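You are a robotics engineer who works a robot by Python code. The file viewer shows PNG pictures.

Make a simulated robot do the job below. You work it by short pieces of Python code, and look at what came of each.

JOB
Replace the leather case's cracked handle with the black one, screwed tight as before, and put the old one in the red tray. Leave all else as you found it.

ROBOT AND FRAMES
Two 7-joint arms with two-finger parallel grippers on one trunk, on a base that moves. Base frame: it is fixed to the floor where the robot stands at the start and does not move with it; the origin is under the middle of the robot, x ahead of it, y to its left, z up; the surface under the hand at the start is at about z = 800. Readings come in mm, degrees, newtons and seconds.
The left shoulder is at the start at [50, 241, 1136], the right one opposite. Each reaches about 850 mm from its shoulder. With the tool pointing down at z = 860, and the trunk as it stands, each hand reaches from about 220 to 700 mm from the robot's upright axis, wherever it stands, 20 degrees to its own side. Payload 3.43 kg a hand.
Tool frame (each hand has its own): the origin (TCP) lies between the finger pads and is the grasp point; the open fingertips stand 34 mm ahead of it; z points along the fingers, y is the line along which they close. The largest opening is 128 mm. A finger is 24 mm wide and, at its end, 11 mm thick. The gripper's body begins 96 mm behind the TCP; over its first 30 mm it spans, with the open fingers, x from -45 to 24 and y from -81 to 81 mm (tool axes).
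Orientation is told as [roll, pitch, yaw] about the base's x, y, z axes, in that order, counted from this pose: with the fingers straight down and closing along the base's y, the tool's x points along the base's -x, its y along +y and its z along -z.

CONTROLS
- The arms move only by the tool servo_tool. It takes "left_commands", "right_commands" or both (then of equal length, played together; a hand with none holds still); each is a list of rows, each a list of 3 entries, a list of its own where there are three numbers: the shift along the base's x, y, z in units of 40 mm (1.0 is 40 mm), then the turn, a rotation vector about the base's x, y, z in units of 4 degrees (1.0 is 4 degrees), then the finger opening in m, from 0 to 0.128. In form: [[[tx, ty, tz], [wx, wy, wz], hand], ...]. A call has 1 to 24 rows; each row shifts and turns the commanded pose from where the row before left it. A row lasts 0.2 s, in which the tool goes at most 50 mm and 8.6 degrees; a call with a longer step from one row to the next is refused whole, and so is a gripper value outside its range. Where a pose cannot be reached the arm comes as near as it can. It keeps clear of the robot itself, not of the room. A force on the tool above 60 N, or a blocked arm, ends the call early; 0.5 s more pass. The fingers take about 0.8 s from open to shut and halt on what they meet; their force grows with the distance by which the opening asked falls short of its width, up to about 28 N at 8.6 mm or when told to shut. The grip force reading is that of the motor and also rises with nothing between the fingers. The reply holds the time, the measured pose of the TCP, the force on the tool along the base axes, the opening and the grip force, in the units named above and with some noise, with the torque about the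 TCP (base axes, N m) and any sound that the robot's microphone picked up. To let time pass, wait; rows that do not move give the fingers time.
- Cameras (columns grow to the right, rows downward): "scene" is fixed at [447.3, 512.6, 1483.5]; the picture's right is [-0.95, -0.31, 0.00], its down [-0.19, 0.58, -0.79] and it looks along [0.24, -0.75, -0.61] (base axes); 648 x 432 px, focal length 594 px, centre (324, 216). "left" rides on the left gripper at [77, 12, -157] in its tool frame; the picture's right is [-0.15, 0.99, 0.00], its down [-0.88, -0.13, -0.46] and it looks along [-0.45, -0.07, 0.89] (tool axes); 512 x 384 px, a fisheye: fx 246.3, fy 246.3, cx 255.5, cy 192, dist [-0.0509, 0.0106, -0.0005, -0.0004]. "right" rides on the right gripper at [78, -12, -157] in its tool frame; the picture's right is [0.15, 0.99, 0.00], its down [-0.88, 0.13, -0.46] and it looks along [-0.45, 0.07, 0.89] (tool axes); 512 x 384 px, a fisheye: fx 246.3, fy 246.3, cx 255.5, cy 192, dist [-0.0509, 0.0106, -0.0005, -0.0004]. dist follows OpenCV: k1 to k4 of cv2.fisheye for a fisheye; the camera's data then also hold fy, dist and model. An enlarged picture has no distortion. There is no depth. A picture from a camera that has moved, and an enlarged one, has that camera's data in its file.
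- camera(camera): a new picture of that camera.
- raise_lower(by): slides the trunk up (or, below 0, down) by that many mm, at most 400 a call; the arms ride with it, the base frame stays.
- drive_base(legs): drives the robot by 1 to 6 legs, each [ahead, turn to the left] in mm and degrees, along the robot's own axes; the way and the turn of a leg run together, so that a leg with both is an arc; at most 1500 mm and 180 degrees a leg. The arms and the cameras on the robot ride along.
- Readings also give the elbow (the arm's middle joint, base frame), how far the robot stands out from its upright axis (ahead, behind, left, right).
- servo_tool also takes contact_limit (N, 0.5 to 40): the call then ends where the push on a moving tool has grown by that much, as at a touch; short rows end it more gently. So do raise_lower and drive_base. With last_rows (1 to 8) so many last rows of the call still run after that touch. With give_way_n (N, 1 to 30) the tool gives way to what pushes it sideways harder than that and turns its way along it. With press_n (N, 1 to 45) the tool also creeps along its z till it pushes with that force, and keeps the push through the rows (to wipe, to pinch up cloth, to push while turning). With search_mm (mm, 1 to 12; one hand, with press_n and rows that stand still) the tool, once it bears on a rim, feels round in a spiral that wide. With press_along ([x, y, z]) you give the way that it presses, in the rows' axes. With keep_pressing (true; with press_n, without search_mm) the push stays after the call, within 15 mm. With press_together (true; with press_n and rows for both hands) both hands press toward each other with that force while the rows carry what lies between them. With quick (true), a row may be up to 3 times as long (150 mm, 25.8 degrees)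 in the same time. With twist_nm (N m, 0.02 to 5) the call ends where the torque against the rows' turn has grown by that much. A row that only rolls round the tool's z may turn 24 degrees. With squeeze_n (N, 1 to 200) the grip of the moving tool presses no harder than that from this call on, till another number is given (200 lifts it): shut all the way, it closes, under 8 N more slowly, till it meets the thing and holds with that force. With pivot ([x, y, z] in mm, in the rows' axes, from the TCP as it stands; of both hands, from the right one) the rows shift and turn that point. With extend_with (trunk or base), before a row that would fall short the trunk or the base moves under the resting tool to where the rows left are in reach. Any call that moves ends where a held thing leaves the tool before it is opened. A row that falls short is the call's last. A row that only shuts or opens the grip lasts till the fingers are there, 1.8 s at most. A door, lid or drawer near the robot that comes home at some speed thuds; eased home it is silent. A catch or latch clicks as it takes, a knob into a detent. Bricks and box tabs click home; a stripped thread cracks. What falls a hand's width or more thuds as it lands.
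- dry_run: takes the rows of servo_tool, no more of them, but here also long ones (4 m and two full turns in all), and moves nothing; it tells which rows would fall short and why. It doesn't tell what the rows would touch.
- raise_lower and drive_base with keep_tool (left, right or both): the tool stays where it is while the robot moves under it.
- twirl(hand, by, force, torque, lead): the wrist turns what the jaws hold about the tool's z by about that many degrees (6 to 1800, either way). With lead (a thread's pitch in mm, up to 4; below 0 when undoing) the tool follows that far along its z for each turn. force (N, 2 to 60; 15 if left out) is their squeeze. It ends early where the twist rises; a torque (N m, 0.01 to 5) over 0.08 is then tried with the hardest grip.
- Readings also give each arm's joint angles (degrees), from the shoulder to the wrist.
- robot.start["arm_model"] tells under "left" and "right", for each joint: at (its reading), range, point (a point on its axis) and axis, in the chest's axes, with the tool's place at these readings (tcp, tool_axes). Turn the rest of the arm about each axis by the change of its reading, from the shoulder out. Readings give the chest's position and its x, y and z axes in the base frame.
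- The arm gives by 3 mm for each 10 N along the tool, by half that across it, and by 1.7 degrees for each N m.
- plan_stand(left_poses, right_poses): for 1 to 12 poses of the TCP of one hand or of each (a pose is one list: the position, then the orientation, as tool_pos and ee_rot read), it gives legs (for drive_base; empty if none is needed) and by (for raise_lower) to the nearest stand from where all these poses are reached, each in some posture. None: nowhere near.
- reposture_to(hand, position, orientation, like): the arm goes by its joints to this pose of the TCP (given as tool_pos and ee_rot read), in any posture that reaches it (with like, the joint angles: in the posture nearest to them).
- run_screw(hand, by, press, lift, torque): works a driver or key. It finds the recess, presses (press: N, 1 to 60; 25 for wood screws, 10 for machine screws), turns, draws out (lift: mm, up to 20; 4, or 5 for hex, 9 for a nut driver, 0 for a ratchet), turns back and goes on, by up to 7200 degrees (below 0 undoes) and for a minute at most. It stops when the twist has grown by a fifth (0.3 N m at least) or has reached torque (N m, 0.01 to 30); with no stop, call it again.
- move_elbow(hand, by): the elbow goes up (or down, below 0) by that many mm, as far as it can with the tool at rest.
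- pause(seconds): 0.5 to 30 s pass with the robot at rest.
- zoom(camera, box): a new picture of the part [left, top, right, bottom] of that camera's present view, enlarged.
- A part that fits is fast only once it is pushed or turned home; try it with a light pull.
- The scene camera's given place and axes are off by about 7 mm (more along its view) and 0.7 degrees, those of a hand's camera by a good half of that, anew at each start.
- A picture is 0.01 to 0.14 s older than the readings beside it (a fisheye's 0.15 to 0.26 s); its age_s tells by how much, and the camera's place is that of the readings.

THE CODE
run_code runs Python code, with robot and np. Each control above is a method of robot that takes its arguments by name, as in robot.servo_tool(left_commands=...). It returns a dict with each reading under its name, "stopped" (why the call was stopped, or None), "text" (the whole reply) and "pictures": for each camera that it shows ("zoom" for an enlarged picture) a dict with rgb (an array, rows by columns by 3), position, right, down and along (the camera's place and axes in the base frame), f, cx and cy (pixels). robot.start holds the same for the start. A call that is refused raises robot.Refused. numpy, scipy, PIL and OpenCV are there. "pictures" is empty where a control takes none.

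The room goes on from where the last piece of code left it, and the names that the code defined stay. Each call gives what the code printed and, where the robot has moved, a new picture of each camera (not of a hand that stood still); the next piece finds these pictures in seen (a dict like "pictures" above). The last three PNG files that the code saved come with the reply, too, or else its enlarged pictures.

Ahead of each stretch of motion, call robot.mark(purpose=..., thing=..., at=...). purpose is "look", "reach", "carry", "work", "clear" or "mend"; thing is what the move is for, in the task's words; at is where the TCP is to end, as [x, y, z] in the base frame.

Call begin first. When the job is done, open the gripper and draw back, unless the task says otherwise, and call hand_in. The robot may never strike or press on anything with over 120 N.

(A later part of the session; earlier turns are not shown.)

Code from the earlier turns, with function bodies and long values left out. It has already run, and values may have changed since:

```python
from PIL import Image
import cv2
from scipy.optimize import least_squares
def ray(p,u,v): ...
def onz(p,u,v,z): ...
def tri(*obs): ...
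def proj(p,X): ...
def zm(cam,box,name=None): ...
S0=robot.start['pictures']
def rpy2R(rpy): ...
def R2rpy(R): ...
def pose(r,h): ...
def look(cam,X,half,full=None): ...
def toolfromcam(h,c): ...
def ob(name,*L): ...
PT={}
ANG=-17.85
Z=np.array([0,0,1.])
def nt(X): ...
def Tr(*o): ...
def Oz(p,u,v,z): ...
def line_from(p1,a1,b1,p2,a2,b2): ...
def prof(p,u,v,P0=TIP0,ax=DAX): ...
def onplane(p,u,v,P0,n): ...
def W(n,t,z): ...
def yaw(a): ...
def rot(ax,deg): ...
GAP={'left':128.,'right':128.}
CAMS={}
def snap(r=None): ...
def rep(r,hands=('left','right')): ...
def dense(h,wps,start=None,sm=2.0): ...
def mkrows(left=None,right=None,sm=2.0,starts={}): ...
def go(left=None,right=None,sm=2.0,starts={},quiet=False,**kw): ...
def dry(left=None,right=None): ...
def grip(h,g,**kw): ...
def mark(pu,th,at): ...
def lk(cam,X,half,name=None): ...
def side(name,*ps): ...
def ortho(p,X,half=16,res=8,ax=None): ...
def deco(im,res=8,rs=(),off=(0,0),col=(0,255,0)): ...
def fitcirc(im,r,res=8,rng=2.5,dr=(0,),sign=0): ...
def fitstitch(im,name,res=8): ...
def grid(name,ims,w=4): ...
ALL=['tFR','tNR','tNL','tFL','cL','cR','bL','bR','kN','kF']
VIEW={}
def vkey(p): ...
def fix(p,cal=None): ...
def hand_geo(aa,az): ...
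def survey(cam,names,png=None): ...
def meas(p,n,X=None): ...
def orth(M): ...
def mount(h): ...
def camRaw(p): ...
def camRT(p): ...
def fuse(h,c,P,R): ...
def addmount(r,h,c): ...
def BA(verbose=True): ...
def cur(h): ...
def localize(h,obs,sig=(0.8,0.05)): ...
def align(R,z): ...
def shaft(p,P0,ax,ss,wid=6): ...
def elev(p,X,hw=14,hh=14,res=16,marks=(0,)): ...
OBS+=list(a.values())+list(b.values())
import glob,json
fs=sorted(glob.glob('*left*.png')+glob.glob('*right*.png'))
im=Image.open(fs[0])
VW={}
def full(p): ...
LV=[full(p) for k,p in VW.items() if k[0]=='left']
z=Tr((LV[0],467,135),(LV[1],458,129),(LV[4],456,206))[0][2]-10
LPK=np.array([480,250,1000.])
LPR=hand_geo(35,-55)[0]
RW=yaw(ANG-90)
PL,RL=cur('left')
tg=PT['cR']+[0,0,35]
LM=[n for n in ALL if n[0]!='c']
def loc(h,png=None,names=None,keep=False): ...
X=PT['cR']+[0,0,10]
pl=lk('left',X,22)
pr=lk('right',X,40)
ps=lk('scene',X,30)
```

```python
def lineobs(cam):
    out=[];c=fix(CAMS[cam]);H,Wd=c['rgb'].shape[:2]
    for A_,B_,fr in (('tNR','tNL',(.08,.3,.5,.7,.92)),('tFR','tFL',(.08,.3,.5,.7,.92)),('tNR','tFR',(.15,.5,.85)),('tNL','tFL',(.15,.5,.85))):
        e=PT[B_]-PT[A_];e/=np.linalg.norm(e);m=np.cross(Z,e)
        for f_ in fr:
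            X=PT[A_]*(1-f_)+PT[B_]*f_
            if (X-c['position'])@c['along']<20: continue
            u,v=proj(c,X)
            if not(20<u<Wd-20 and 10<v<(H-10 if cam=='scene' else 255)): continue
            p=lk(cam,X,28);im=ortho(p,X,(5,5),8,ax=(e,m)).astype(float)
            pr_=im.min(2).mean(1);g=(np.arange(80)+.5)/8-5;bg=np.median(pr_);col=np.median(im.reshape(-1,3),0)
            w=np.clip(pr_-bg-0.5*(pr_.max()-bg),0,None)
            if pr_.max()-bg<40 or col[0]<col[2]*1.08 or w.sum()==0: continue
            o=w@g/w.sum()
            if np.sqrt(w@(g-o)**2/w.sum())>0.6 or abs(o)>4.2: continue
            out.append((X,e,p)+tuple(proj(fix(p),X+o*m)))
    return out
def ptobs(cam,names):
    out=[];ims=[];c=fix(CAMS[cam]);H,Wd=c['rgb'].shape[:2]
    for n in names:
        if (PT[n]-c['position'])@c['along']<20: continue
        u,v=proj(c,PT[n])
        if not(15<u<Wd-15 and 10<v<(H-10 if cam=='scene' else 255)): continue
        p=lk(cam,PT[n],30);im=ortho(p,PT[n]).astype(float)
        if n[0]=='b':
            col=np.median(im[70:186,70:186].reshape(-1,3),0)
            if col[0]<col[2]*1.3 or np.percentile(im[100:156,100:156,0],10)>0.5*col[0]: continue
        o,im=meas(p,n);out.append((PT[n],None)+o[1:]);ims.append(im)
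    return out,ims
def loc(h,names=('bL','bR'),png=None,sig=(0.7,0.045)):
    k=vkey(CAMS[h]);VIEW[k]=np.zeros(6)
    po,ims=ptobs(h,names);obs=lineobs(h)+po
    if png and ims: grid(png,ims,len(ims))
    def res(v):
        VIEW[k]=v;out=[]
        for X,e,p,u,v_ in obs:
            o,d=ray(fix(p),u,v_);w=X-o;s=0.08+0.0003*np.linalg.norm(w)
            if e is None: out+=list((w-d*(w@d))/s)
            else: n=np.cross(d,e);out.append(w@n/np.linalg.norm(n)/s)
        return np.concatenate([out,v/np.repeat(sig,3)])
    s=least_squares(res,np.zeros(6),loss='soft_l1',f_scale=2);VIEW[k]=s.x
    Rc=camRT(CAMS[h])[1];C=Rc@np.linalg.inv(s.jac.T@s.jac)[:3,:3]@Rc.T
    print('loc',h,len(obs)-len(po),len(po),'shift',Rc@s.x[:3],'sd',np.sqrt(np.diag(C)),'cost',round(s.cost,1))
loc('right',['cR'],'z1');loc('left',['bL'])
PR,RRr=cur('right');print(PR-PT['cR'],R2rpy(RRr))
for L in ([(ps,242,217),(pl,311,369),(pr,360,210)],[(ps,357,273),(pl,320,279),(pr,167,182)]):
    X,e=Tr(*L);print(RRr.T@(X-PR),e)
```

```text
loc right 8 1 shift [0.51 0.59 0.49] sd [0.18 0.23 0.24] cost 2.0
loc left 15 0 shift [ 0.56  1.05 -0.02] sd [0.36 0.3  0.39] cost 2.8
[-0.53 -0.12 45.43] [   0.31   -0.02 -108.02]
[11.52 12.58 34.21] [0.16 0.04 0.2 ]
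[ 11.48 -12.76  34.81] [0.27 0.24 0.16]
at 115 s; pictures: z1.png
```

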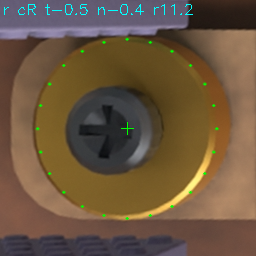

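```python
tg=PT['cR']+[0,0,35.4]
mark('work','right screw',tg)
r=go(right=[dict(p=tg,R=RW,v=8)],sm=1)
r=robot.twirl(hand='right',by=-1800,force=15,lead=-0.85);snap(r);rep(r,['right'])
def views(X,name='z3',hs=(22,40,30)):
    global pl,pr,ps
    pl=lk('left',X,hs[0]);pr=lk('right',X,hs[1]);ps=lk('scene',X,hs[2]);side(name,pl,pr,ps)
views(PT['cR']+[0,0,10])
```

```text
rows 3 t 115.6 stopped: None
right [ 517.44 -104.1   943.01] [  -0.45    0.11 -107.97] F [0.7, 1.0, 0.2] M [0.01, 0.02, -0.02] gap 23.5 gf 0.1 q [91.4, 38.4, -95.1, 115.2, -90.4, 85.5, 7.8] el [445.8, -395.9, 1199.0]
right joints allow a turn about the tool's z of : [160.0, -180.0]
t 141.2 stopped: it has come off its thread and is still held
right [ 515.79 -102.09  949.46] [-0.12  0.72 53.55] F [-0.3, 1.0, 0.2] M [0.01, -0.02, 0.01] gap 9.5 gf 15.4 q [81.1, 37.6, -82.2, 115.3, -95.1, 95.7, -153.4] el [443.7, -388.4, 1159.6]
fingers rolled : -700.0
strokes : 5
at 141 s; pictures: scene, right, z3.png
```

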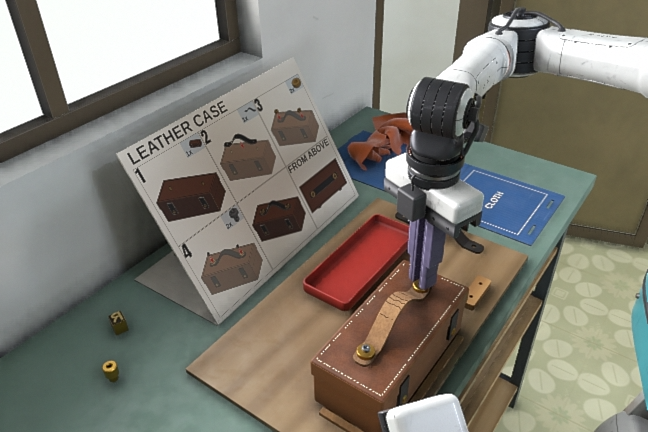

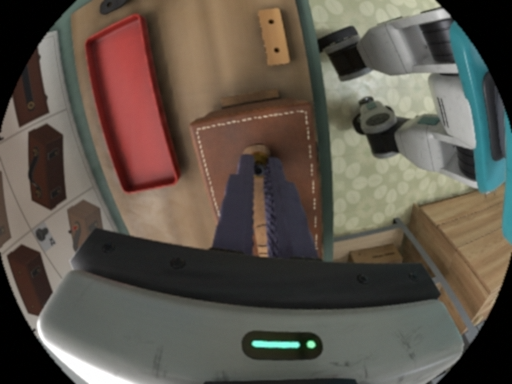

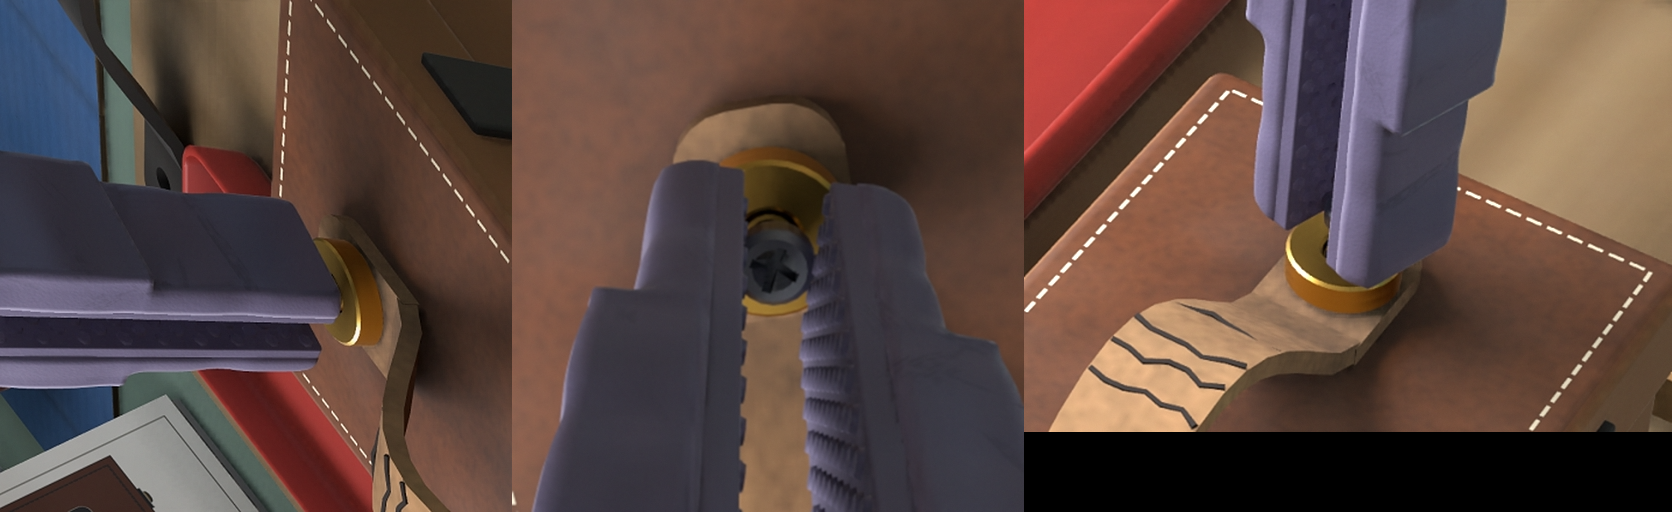

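```python
GAP['right']=0
loc('right',[]);PR,RRr=cur('right');print(PR-PT['cR'])
RB=yaw(-90);tg=PT['bR']+[0,0,34.5+1]
mark('carry','right screw',tg)
r=go(right=[dict(p=PR+[0,0,18],v=10),dict(p=[tg[0]+10,tg[1]+15,958],R=yaw(-30),w=8.4),dict(p=tg+[0,0,19],R=RB,w=8.4)],squeeze_n=15)
loc('right',['bL'],'z1');print(cur('right')[0]-PT['bR'])
views(PT['bR']+[0,0,12])
```

```text
loc right 8 0 shift [-0.1  -0.12 -0.04] sd [0.19 0.18 0.29] cost 0.2
[-0.61  0.45 42.9 ]
rows 21 t 146.0 stopped: None
right [ 435.78 -222.67  878.2 ] [  0.04   0.12 -90.01] F [0.7, 0.3, -0.2] M [-0.01, -0.01, 0.03] gap 9.5 gf 15.1 q [65.7, 67.0, -83.2, 135.9, -107.8, 85.7, -17.9] el [323.0, -500.2, 1138.1]
right joints allow a turn about the tool's z of : [190.0, -150.0]
loc right 7 1 shift [-0.09 -0.31 -0.51] sd [0.17 0.14 0.2 ] cost 0.8
[ 0.74  0.07 54.84]
at 146 s; pictures: scene, right, z1.png, z3.png
```

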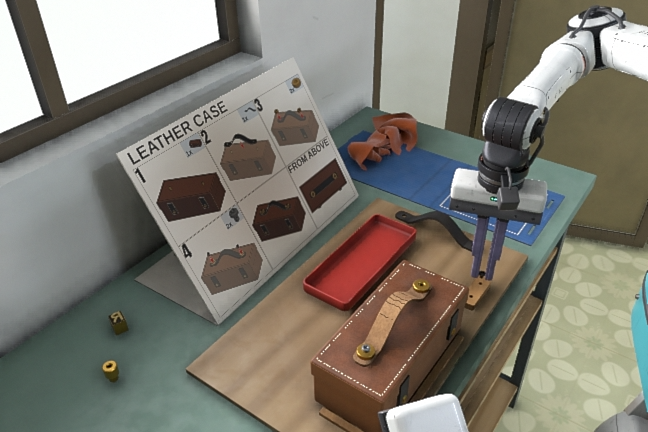

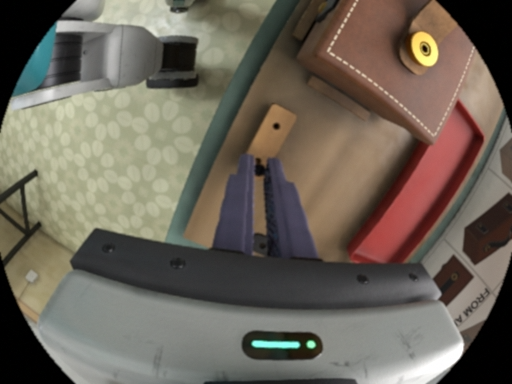

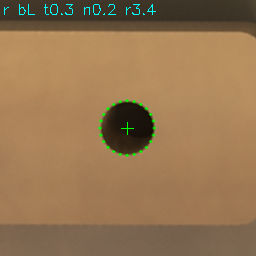

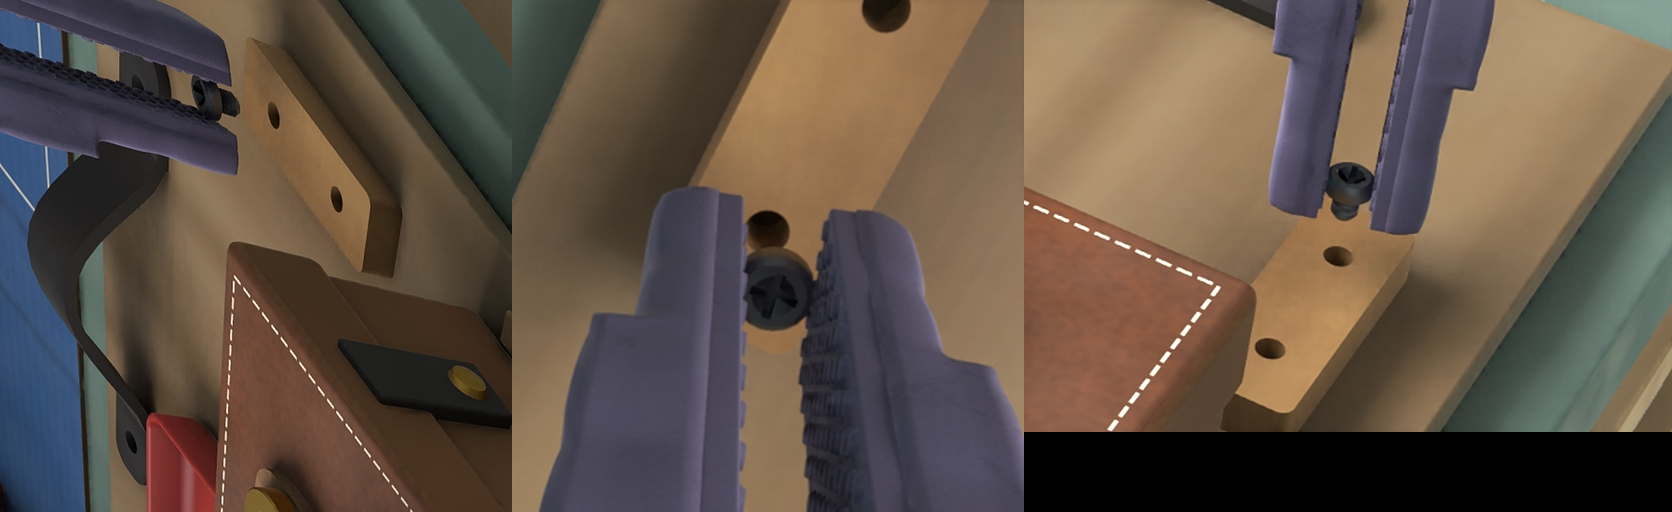

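```python
def vv(p,X,circs=(),half=13,res=16,gam=0.65):
    q=fix(p);d=X-q['position'];d/=np.linalg.norm(d);a=np.cross(d,Z);a/=np.linalg.norm(a);b=np.cross(d,a)
    im=ortho(p,X,half,res,ax=(a,b));im=(255*(im/255.)**gam).astype(np.uint8).copy()
    for c,ax,r_,col in circs:
        e1=np.cross(ax,[1,0.1,0]);e1/=np.linalg.norm(e1);e2=np.cross(ax,e1)
        for t_ in np.radians(np.arange(0,360,15)):
            w=c+r_*(np.cos(t_)*e1+np.sin(t_)*e2)-q['position'];w=q['position']+w*((X-q['position'])@d)/(w@d)-X
            cv2.circle(im,(int(((w@a+half)*res-.5)*16),int(((w@b+half)*res-.5)*16)),16,col,-1,cv2.LINE_AA,4)
    return im
G_,R_,C_=(0,255,0),(255,40,40),(0,255,255)
def screwm(B,ax,L=8): return [(B-4.7*ax,ax,4.2,G_),(B-4.7*ax,ax,0.01,G_),(B,ax,5.4,C_),(B+L*ax,ax,2.7,R_)]
def show(X,circs,name='z1',half=13,res=16,cams=None,gam=0.65): side(name,*[vv(p,X,circs,half,res,gam) for p in (cams or (pl,pr,ps))])
PR,RRr=cur('right')
print(RRr.T@(Tr((pl,200,95),(pr,775-512,298),(ps,1352-1024,176))[0]-PR))
B=PR+RRr@[0,0,33.5];ps=lk('scene',B,24)
show(B-[0,0,8],screwm(B,RRr[:,2])+[(PT['bR'],Z,3.3,G_)],half=16,res=14)
```

```text
[-0.06 -0.41 30.12]
at 146 s; pictures: z1.png
```

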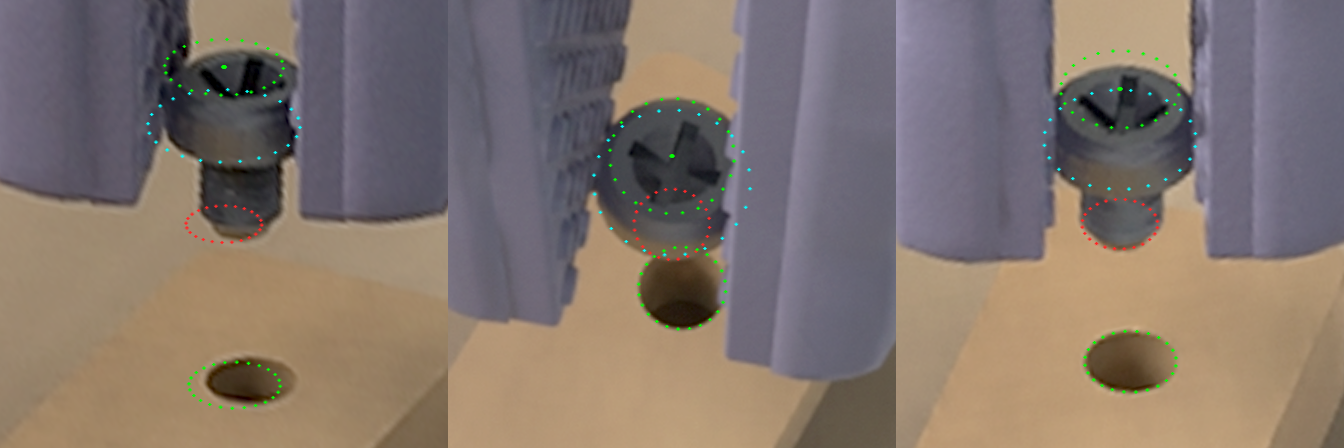

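```python
def tipw(off): PR,RRr=cur('right');return PR+RRr@np.array(off,float)
def rel(h,d,v=8,sm=1,g=None,**kw):
    P,R=cur(h);w=dict(p=P+d,v=v)
    if g is not None: w['g']=g
    return go(**{h:[w]},sm=sm,**kw)
ST=[0,-0.1,41.9]
r=rel('right',PT['bR']+[0,0,2]-tipw(ST),v=6)
loc('right',['bL']);loc('left',[]);print(tipw(ST)-PT['bR'])
views(PT['bR']+[0,0,6],hs=(22,40,24));show(PT['bR']+[0,0,6],screwm(tipw([0,-0.1,33.9]),cur('right')[1][:,2])+[(PT['bR'],Z,3.3,G_)],'z3')
```

```text
rows 3 t 146.8 stopped: None
right [ 434.78 -222.68  866.02] [  0.03   0.15 -89.93] F [0.2, 0.1, -0.5] M [0.01, 0.01, -0.01] gap 9.5 gf 14.9 q [64.2, 66.7, -84.1, 135.2, -109.8, 84.5, -18.0] el [325.7, -502.8, 1137.7]
right joints allow a turn about the tool's z of : [190.0, -150.0]
loc right 6 1 shift [-0.04 -0.17  1.32] sd [0.18 0.14 0.22] cost 3.5
loc left 14 0 shift [0.45 0.92 0.26] sd [0.34 0.3  0.38] cost 2.1
[-0.33  0.32  2.58]
at 147 s; pictures: scene, right, z3.png
```

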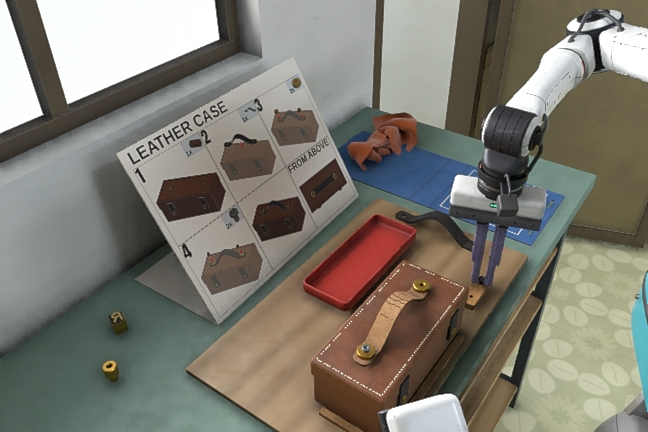

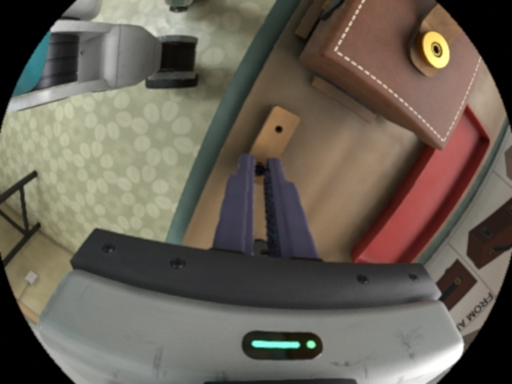

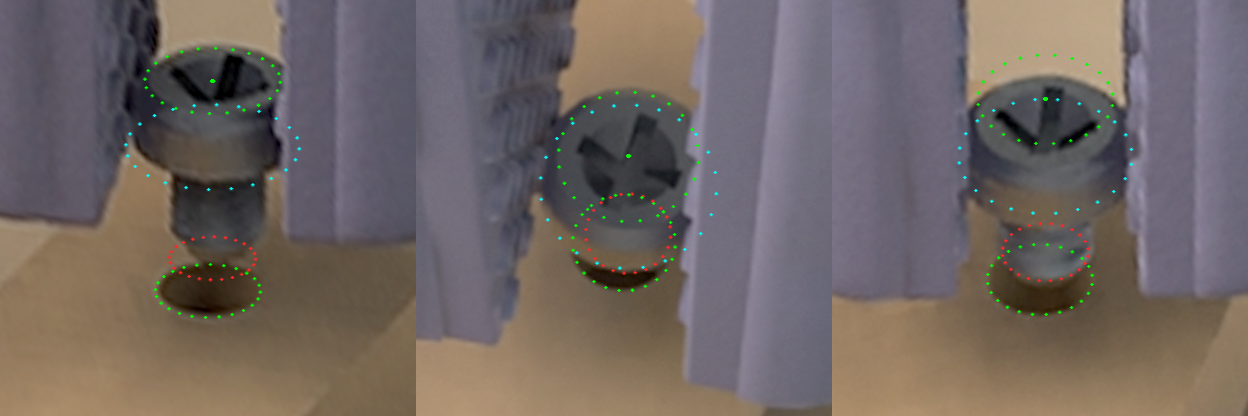

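```python
r=rel('right',np.array([0.35,-0.3,-9.2]),v=3,contact_limit=4)
loc('right',['bL']);print(tipw(ST)-PT['bR'])
def screwm(B,ax,L=8): return [(B-4.2*ax,ax,4.2,G_),(B-4.2*ax,ax,0.01,G_),(B,ax,5.3,C_),(B+L*ax,ax,2.3,R_)]
views(PT['bR']+[0,0,6],hs=(22,40,24));show(PT['bR']+[0,0,4],screwm(tipw([0,-0.1,33.9]),cur('right')[1][:,2])+[(PT['bR'],Z,3.3,G_)],'z3')
p=lk('scene',PT['cR'],24);side('z1',p,lk('right',PT['cR'],30))
```

```text
rows 5 t 148.2 stopped: None
right [ 433.89 -223.43  857.86] [  0.06   0.09 -89.91] F [0.5, 0.1, 1.1] M [-0.02, 0.03, -0.01] gap 9.5 gf 15.5 q [63.1, 66.4, -84.8, 134.6, -111.3, 83.6, -18.1] el [324.4, -502.6, 1135.2]
right joints allow a turn about the tool's z of : [190.0, -150.0]
loc right 6 1 shift [1.29 0.19 0.49] sd [0.17 0.13 0.19] cost 2.8
[ 0.17 -0.08 -6.43]
at 148 s; pictures: scene, right, z3.png, z1.png
```

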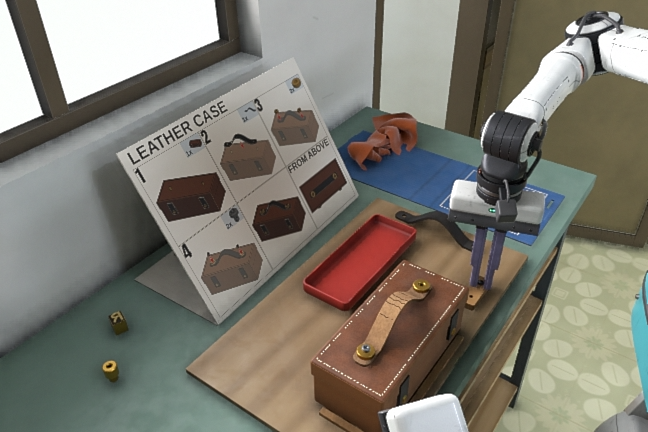

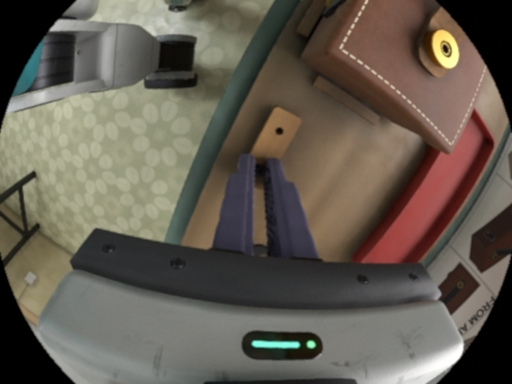

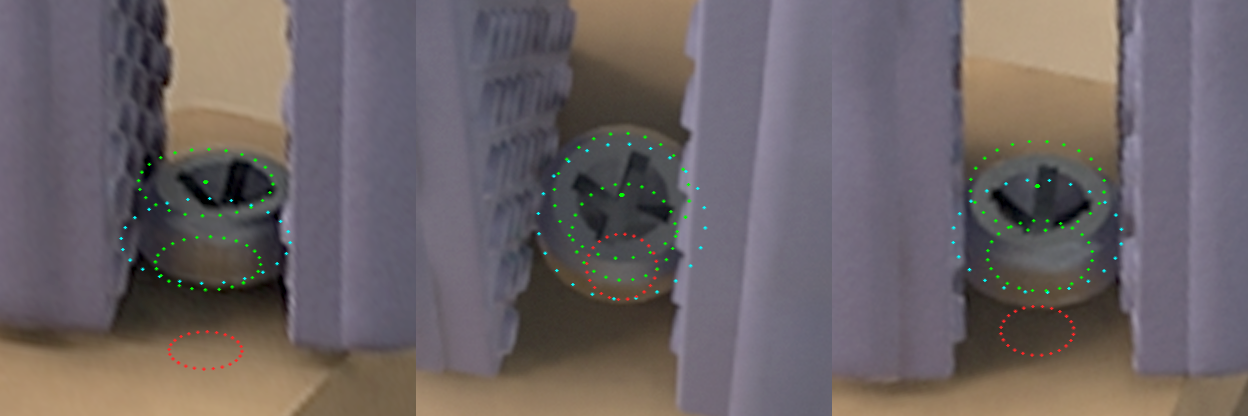

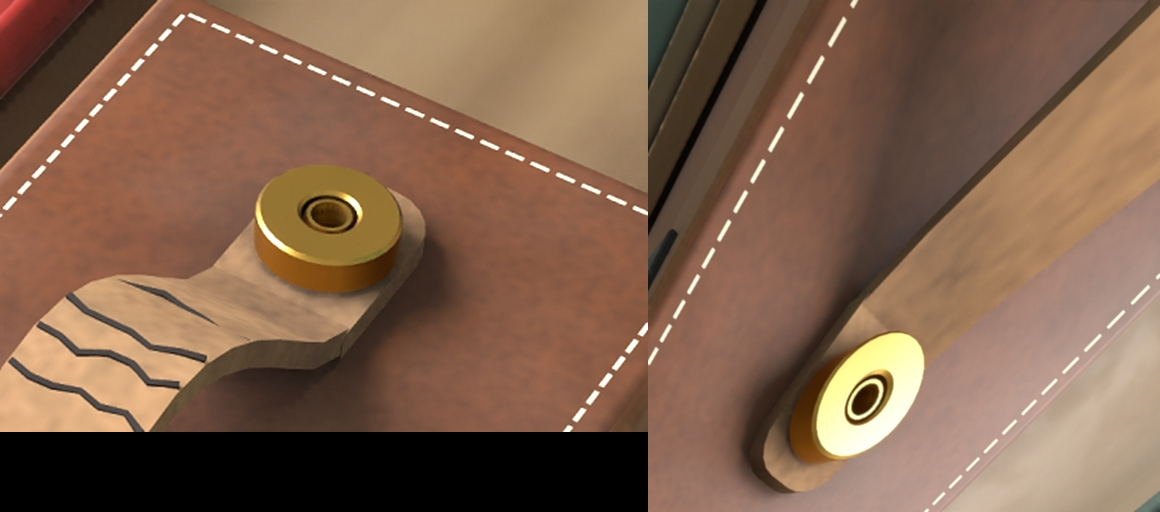

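```python
mark('clear','right screw',cur('right')[0]+[0,0,90])
r=grip('right',22)
PR,RRr=cur('right');tg=PT['cL']+[0,0,35.4]
mark('reach','left screw',tg)
r=go(right=[dict(p=PR+[0,0,25],v=20),dict(p=W(488,-40,965)),dict(p=W(510,110,990),R=RW),dict(p=tg+[-2,-6,42]),dict(p=tg+[0,0,9],v=16)])
loc('right',['cL'],'z1');print(tipw([0,0,34.5])-PT['cL'],R2rpy(cur('right')[1]))
views(PT['cL']+[0,0,10]);lk('scene',PT['bR'],24,'z2')
```

```text
t 149.0 stopped: None
right [ 433.84 -223.3   857.87] [  0.06   0.08 -89.91] F [-1.3, -0.8, -0.2] M [0.01, 0.0, 0.0] gap 21.9 gf 0.1 q [63.1, 66.3, -84.8, 134.6, -111.4, 83.7, -18.0] el [323.3, -501.5, 1136.1]
left_mean force : [0.1, -0.1, -0.42]
right_mean force : [0.26, -0.13, 0.59]
right joints allow a turn about the tool's z of : [190.0, -150.0]
rows 14 t 152.3 stopped: None
right [561.19  34.16 950.05] [  -0.08   -0.22 -107.97] F [-0.4, 0.0, 1.0] M [0.02, 0.01, -0.02] gap 21.9 gf 0.1 q [81.7, 11.0, -81.7, 88.7, -98.3, 96.6, 7.7] el [485.0, -254.5, 1154.9]
right joints allow a turn about the tool's z of : [170.0, -180.0]
loc right 7 1 shift [0.71 0.56 0.72] sd [0.19 0.18 0.33] cost 1.7
[ 0.35 -1.33  9.78] [  -0.08   -0.22 -107.97]
at 152 s; pictures: scene, right, z1.png, z3.png, z2.png
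```

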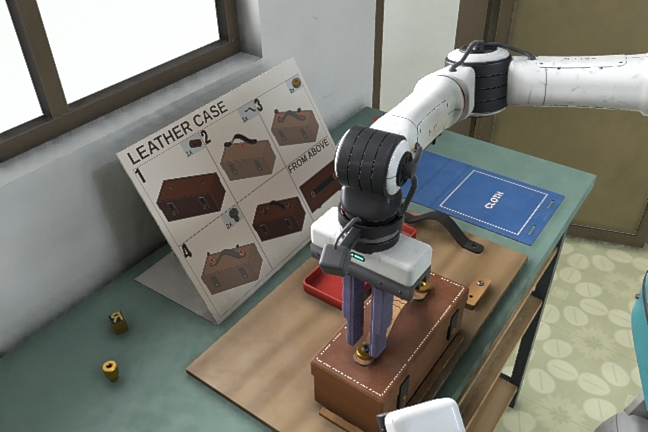

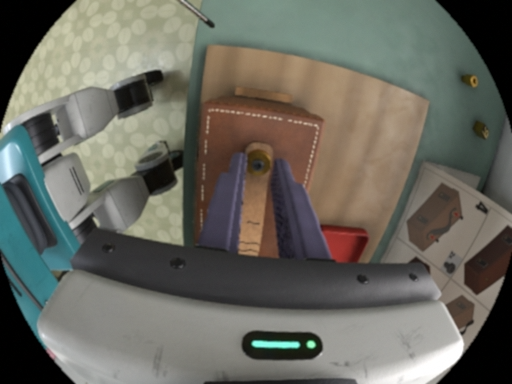

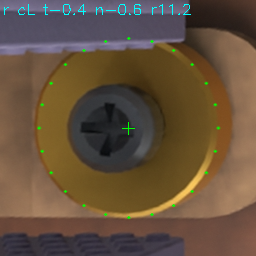

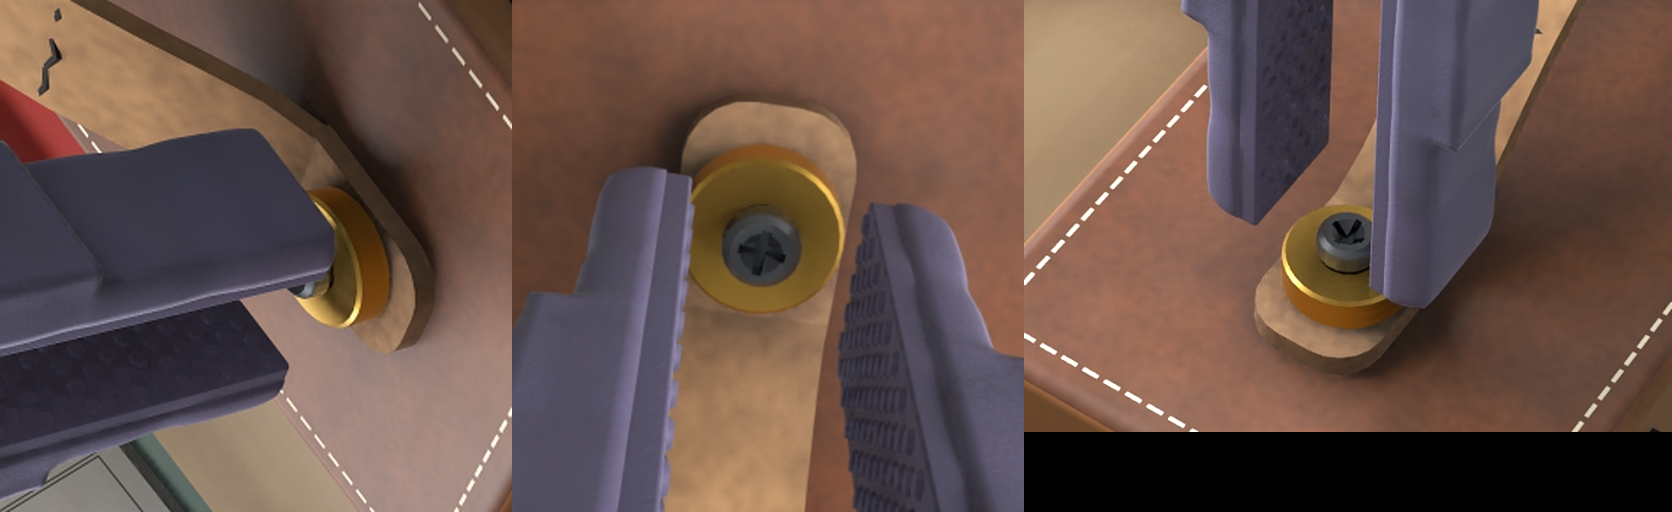

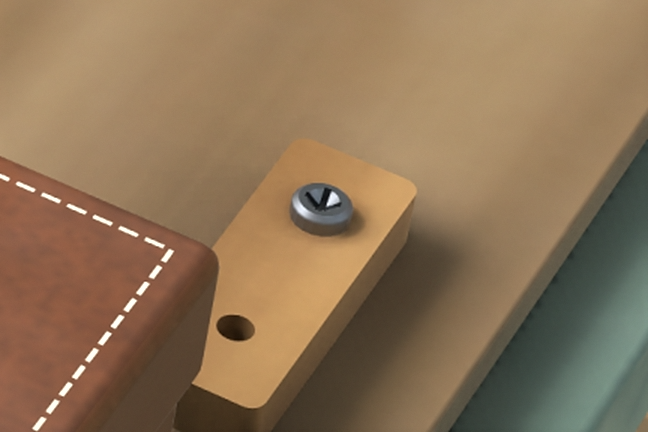

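```python
mark('work','left screw',tg)
r=rel('right',PT['cL']+[0,0,0.8]-tipw([0,0,34.5]),v=6)
r=robot.twirl(hand='right',by=-1800,force=15,lead=-0.9);snap(r);rep(r,['right']);GAP['right']=0
loc('right',[]);print(tipw([0,0,34.5])-PT['cL'])
views(PT['cL']+[0,0,10])
```

```text
rows 3 t 153.2 stopped: None
right [561.27  36.23 941.76] [  -0.06   -0.18 -108.01] F [-0.5, 0.5, 0.0] M [0.03, 0.0, 0.0] gap 21.9 gf 0.0 q [81.0, 10.7, -82.3, 88.4, -99.0, 95.8, 7.6] el [488.1, -252.1, 1151.3]
right joints allow a turn about the tool's z of : [170.0, -180.0]
t 158.4 stopped: the grip shut on nothing
right [560.27  35.56 943.65] [ 0.05  0.05 52.11] F [0.5, 0.2, -0.2] M [-0.02, 0.03, 0.03] gap 11.2 gf 0.1 q [85.7, 11.3, -87.7, 88.6, -94.2, 91.3, -151.8] el [491.6, -255.5, 1177.3]
fingers rolled : -160.0
strokes : 2
loc right 10 0 shift [0.69 0.45 0.63] sd [0.18 0.24 0.21] cost 1.1
[-0.54  0.08  3.32]
at 158 s; pictures: scene, right, z3.png
```

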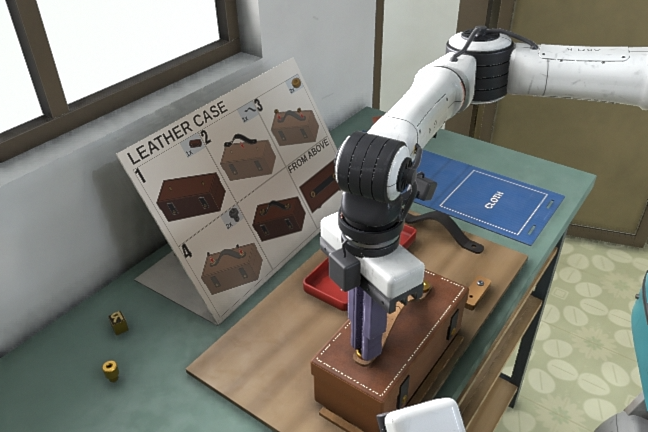

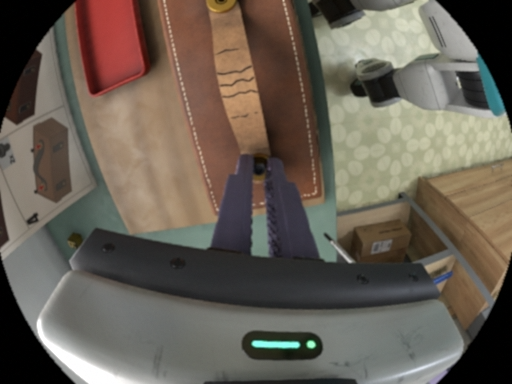

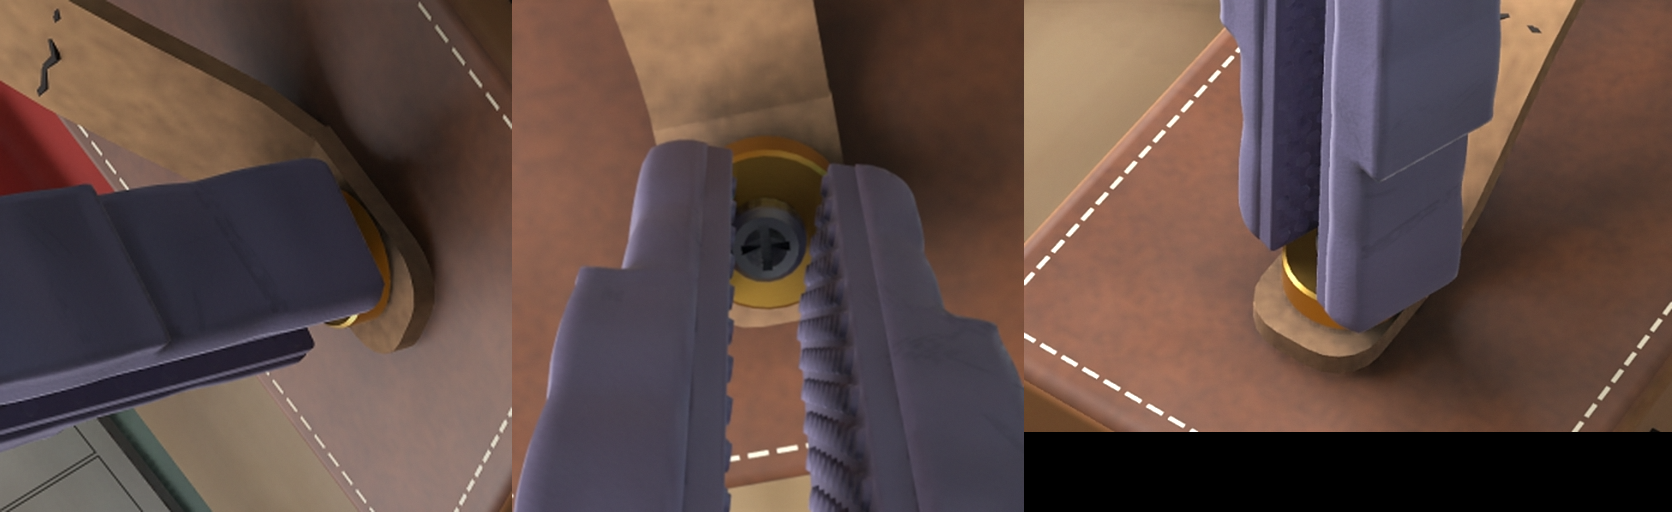

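```python
mark('mend','left screw',tg)
d=PT['cL']+[0,0,0.8]-tipw([0,0,34.5]);zt=cur('right')[1][:,2]
rows=[[[0,0,0],[0,0,0],0.020]]+[[[0,0,0],list(map(float,zt*a_/4)),0.020] for a_ in (14,22,22,22,22,22,22,14)]+[[list(map(float,d/80)),[0,0,0],0.020]]*2
r=robot.servo_tool(right_commands=rows,squeeze_n=200);GAP['right']=20;snap(r);rep(r,['right'])
loc('right',[]);print(tipw([0,0,34.5])-PT['cL'])
views(PT['cL']+[0,0,4]);show(PT['cL']+[0,0,3],screwm(PT['cL']+[0,0,1.7],-Z)[:3]+[(PT['cL'],Z,11.3,R_)],half=16,res=14)
```

```text
t 161.6 stopped: None
right [560.96  36.28 942.67] [   0.07   -0.01 -108.13] F [0.4, 0.8, 1.3] M [-0.03, 0.02, 0.01] gap 20.4 gf 0.0 q [82.5, 11.1, -84.1, 88.6, -97.5, 94.3, 8.1] el [490.3, -255.4, 1158.5]
right joints allow a turn about the tool's z of : [170.0, -180.0]
loc right 7 0 shift [ 0.57 -0.34  0.42] sd [0.2  0.18 0.34] cost 1.7
[ 0.14 -0.05  2.11]
at 162 s; pictures: scene, right, z3.png, z1.png
```

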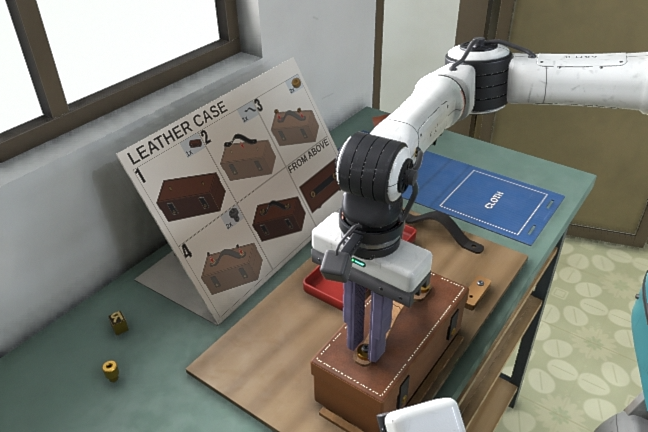

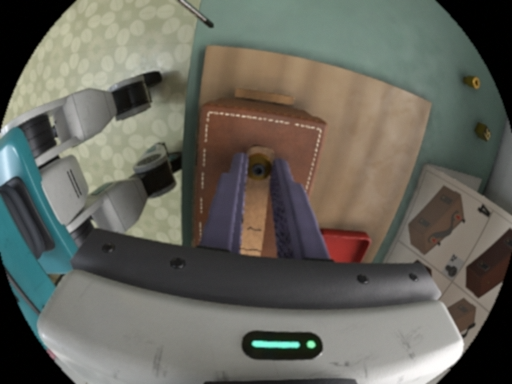

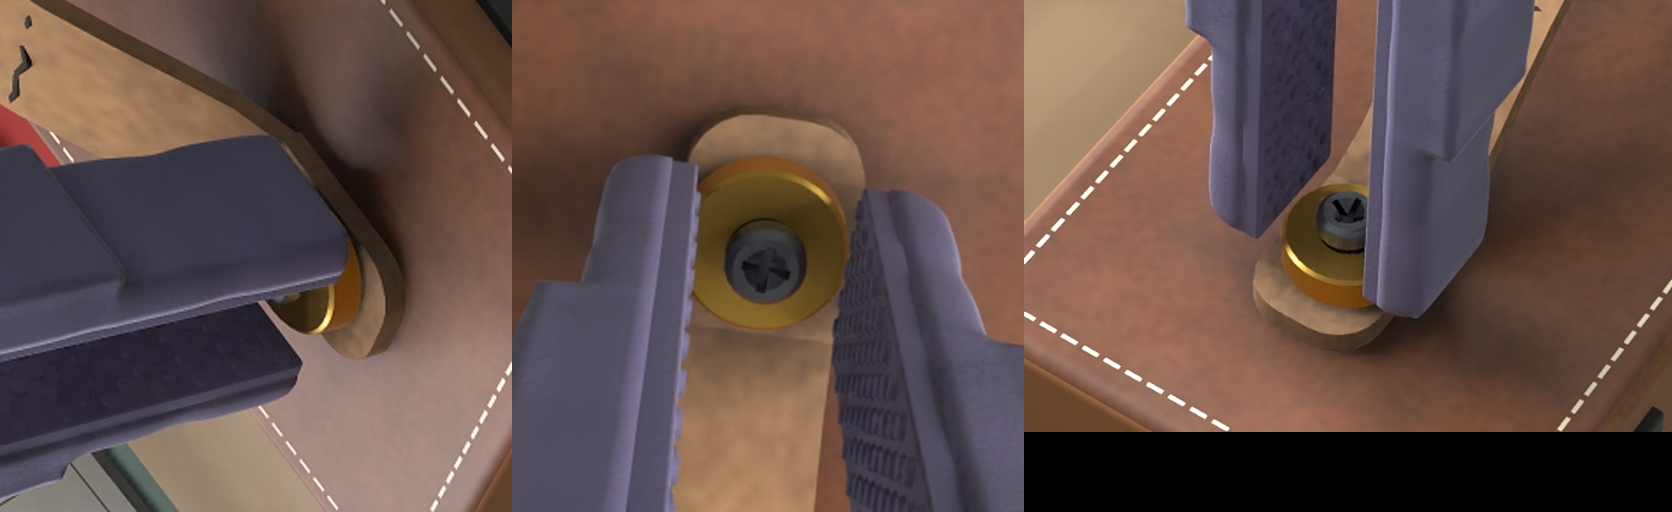

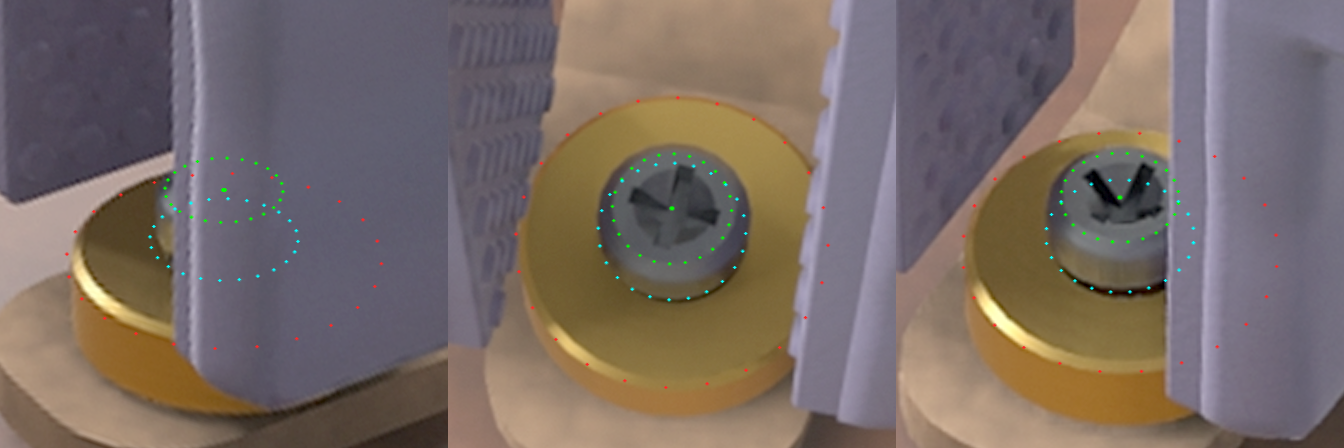

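```python
mark('work','left screw',tg)
r=rel('right',np.array([0,0,-1.7]),v=2)
r=robot.twirl(hand='right',by=-1800,force=15,lead=-0.85);snap(r);rep(r,['right']);GAP['right']=0
loc('right',[]);print(tipw([0,0,34.5])-PT['cL'])
views(PT['cL']+[0,0,10])
```

```text
rows 2 t 162.1 stopped: None
right [560.92  36.41 942.63] [   0.1    -0.02 -108.09] F [0.4, -2.5, 7.8] M [-0.1, 0.05, 0.04] gap 20.4 gf 0.1 q [82.5, 11.0, -84.1, 88.6, -97.6, 94.3, 8.0] el [490.1, -254.0, 1161.4]
right joints allow a turn about the tool's z of : [170.0, -180.0]
t 187.5 stopped: it has come off its thread and is still held
right [561.58  35.85 948.45] [ 0.98  0.06 52.96] F [-0.6, -0.5, 0.2] M [-0.02, -0.01, 0.04] gap 9.9 gf 15.8 q [87.3, 11.7, -88.9, 88.2, -91.8, 90.1, -153.3] el [490.5, -257.8, 1182.0]
fingers rolled : -700.0
strokes : 5
loc right 10 0 shift [ 0.2  -0.57  0.27] sd [0.18 0.25 0.22] cost 0.8
[-0.22 -0.38  7.73]
at 188 s; pictures: scene, right, z3.png
```

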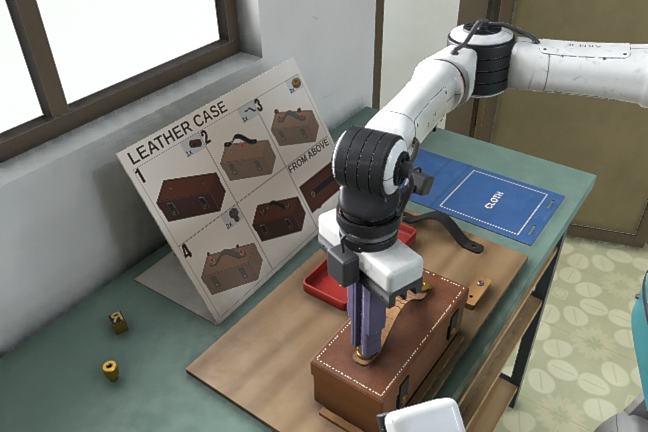

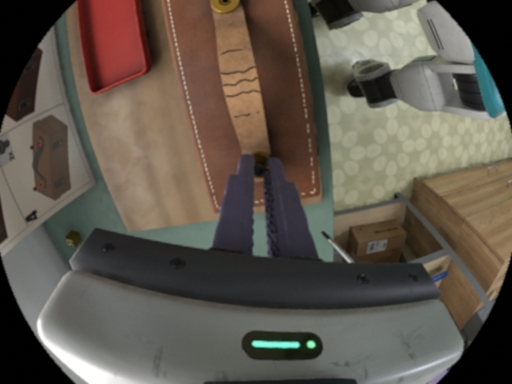

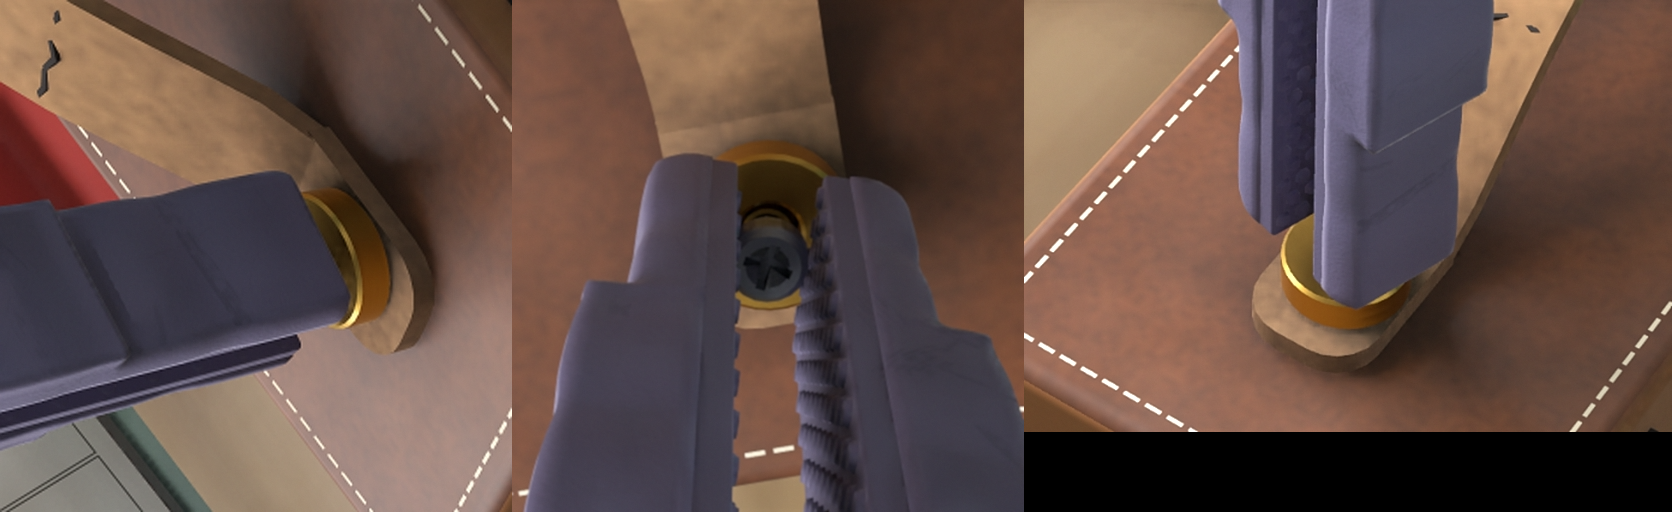

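```python
PR,RRr=cur('right');tg=PT['bL']+[0,0,36]
mark('carry','left screw',tg)
r=go(right=[dict(p=PR+[0,0,14],v=10),dict(p=PR+[-6,-16,45],R=yaw(35),w=8.4),dict(p=W(495,30,990),R=yaw(-25),w=8.4),dict(p=tg+[2,4,90],R=yaw(-55),w=8.4),dict(p=tg+[0,0,11],R=RB,w=8.4)],squeeze_n=15)
loc('right',[]);loc('left',[]);print(tipw(ST)-PT['bL'])
views(PT['bL']+[0,0,6],hs=(22,40,24));show(PT['bL']+[0,0,7],screwm(tipw([0,-0.1,33.9]),cur('right')[1][:,2])+[(PT['bL'],Z,3.3,G_)],'z3')
```

```text
rows 21 t 192.0 stopped: None
right [ 447.6  -188.26  869.61] [ -0.23  -0.31 -89.95] F [0.1, 0.3, -0.2] M [0.01, 0.0, 0.01] gap 9.9 gf 15.2 q [74.3, 58.0, -93.7, 132.0, -107.6, 83.4, -11.7] el [369.7, -477.6, 1148.2]
right joints allow a turn about the tool's z of : [190.0, -160.0]
loc right 7 0 shift [-1.57  0.82  0.55] sd [0.19 0.18 0.34] cost 25.6
loc left 15 0 shift [-0.28  0.75 -0.06] sd [0.34 0.3  0.39] cost 2.3
[-0.19  1.21  5.42]
at 192 s; pictures: scene, right, z3.png
```

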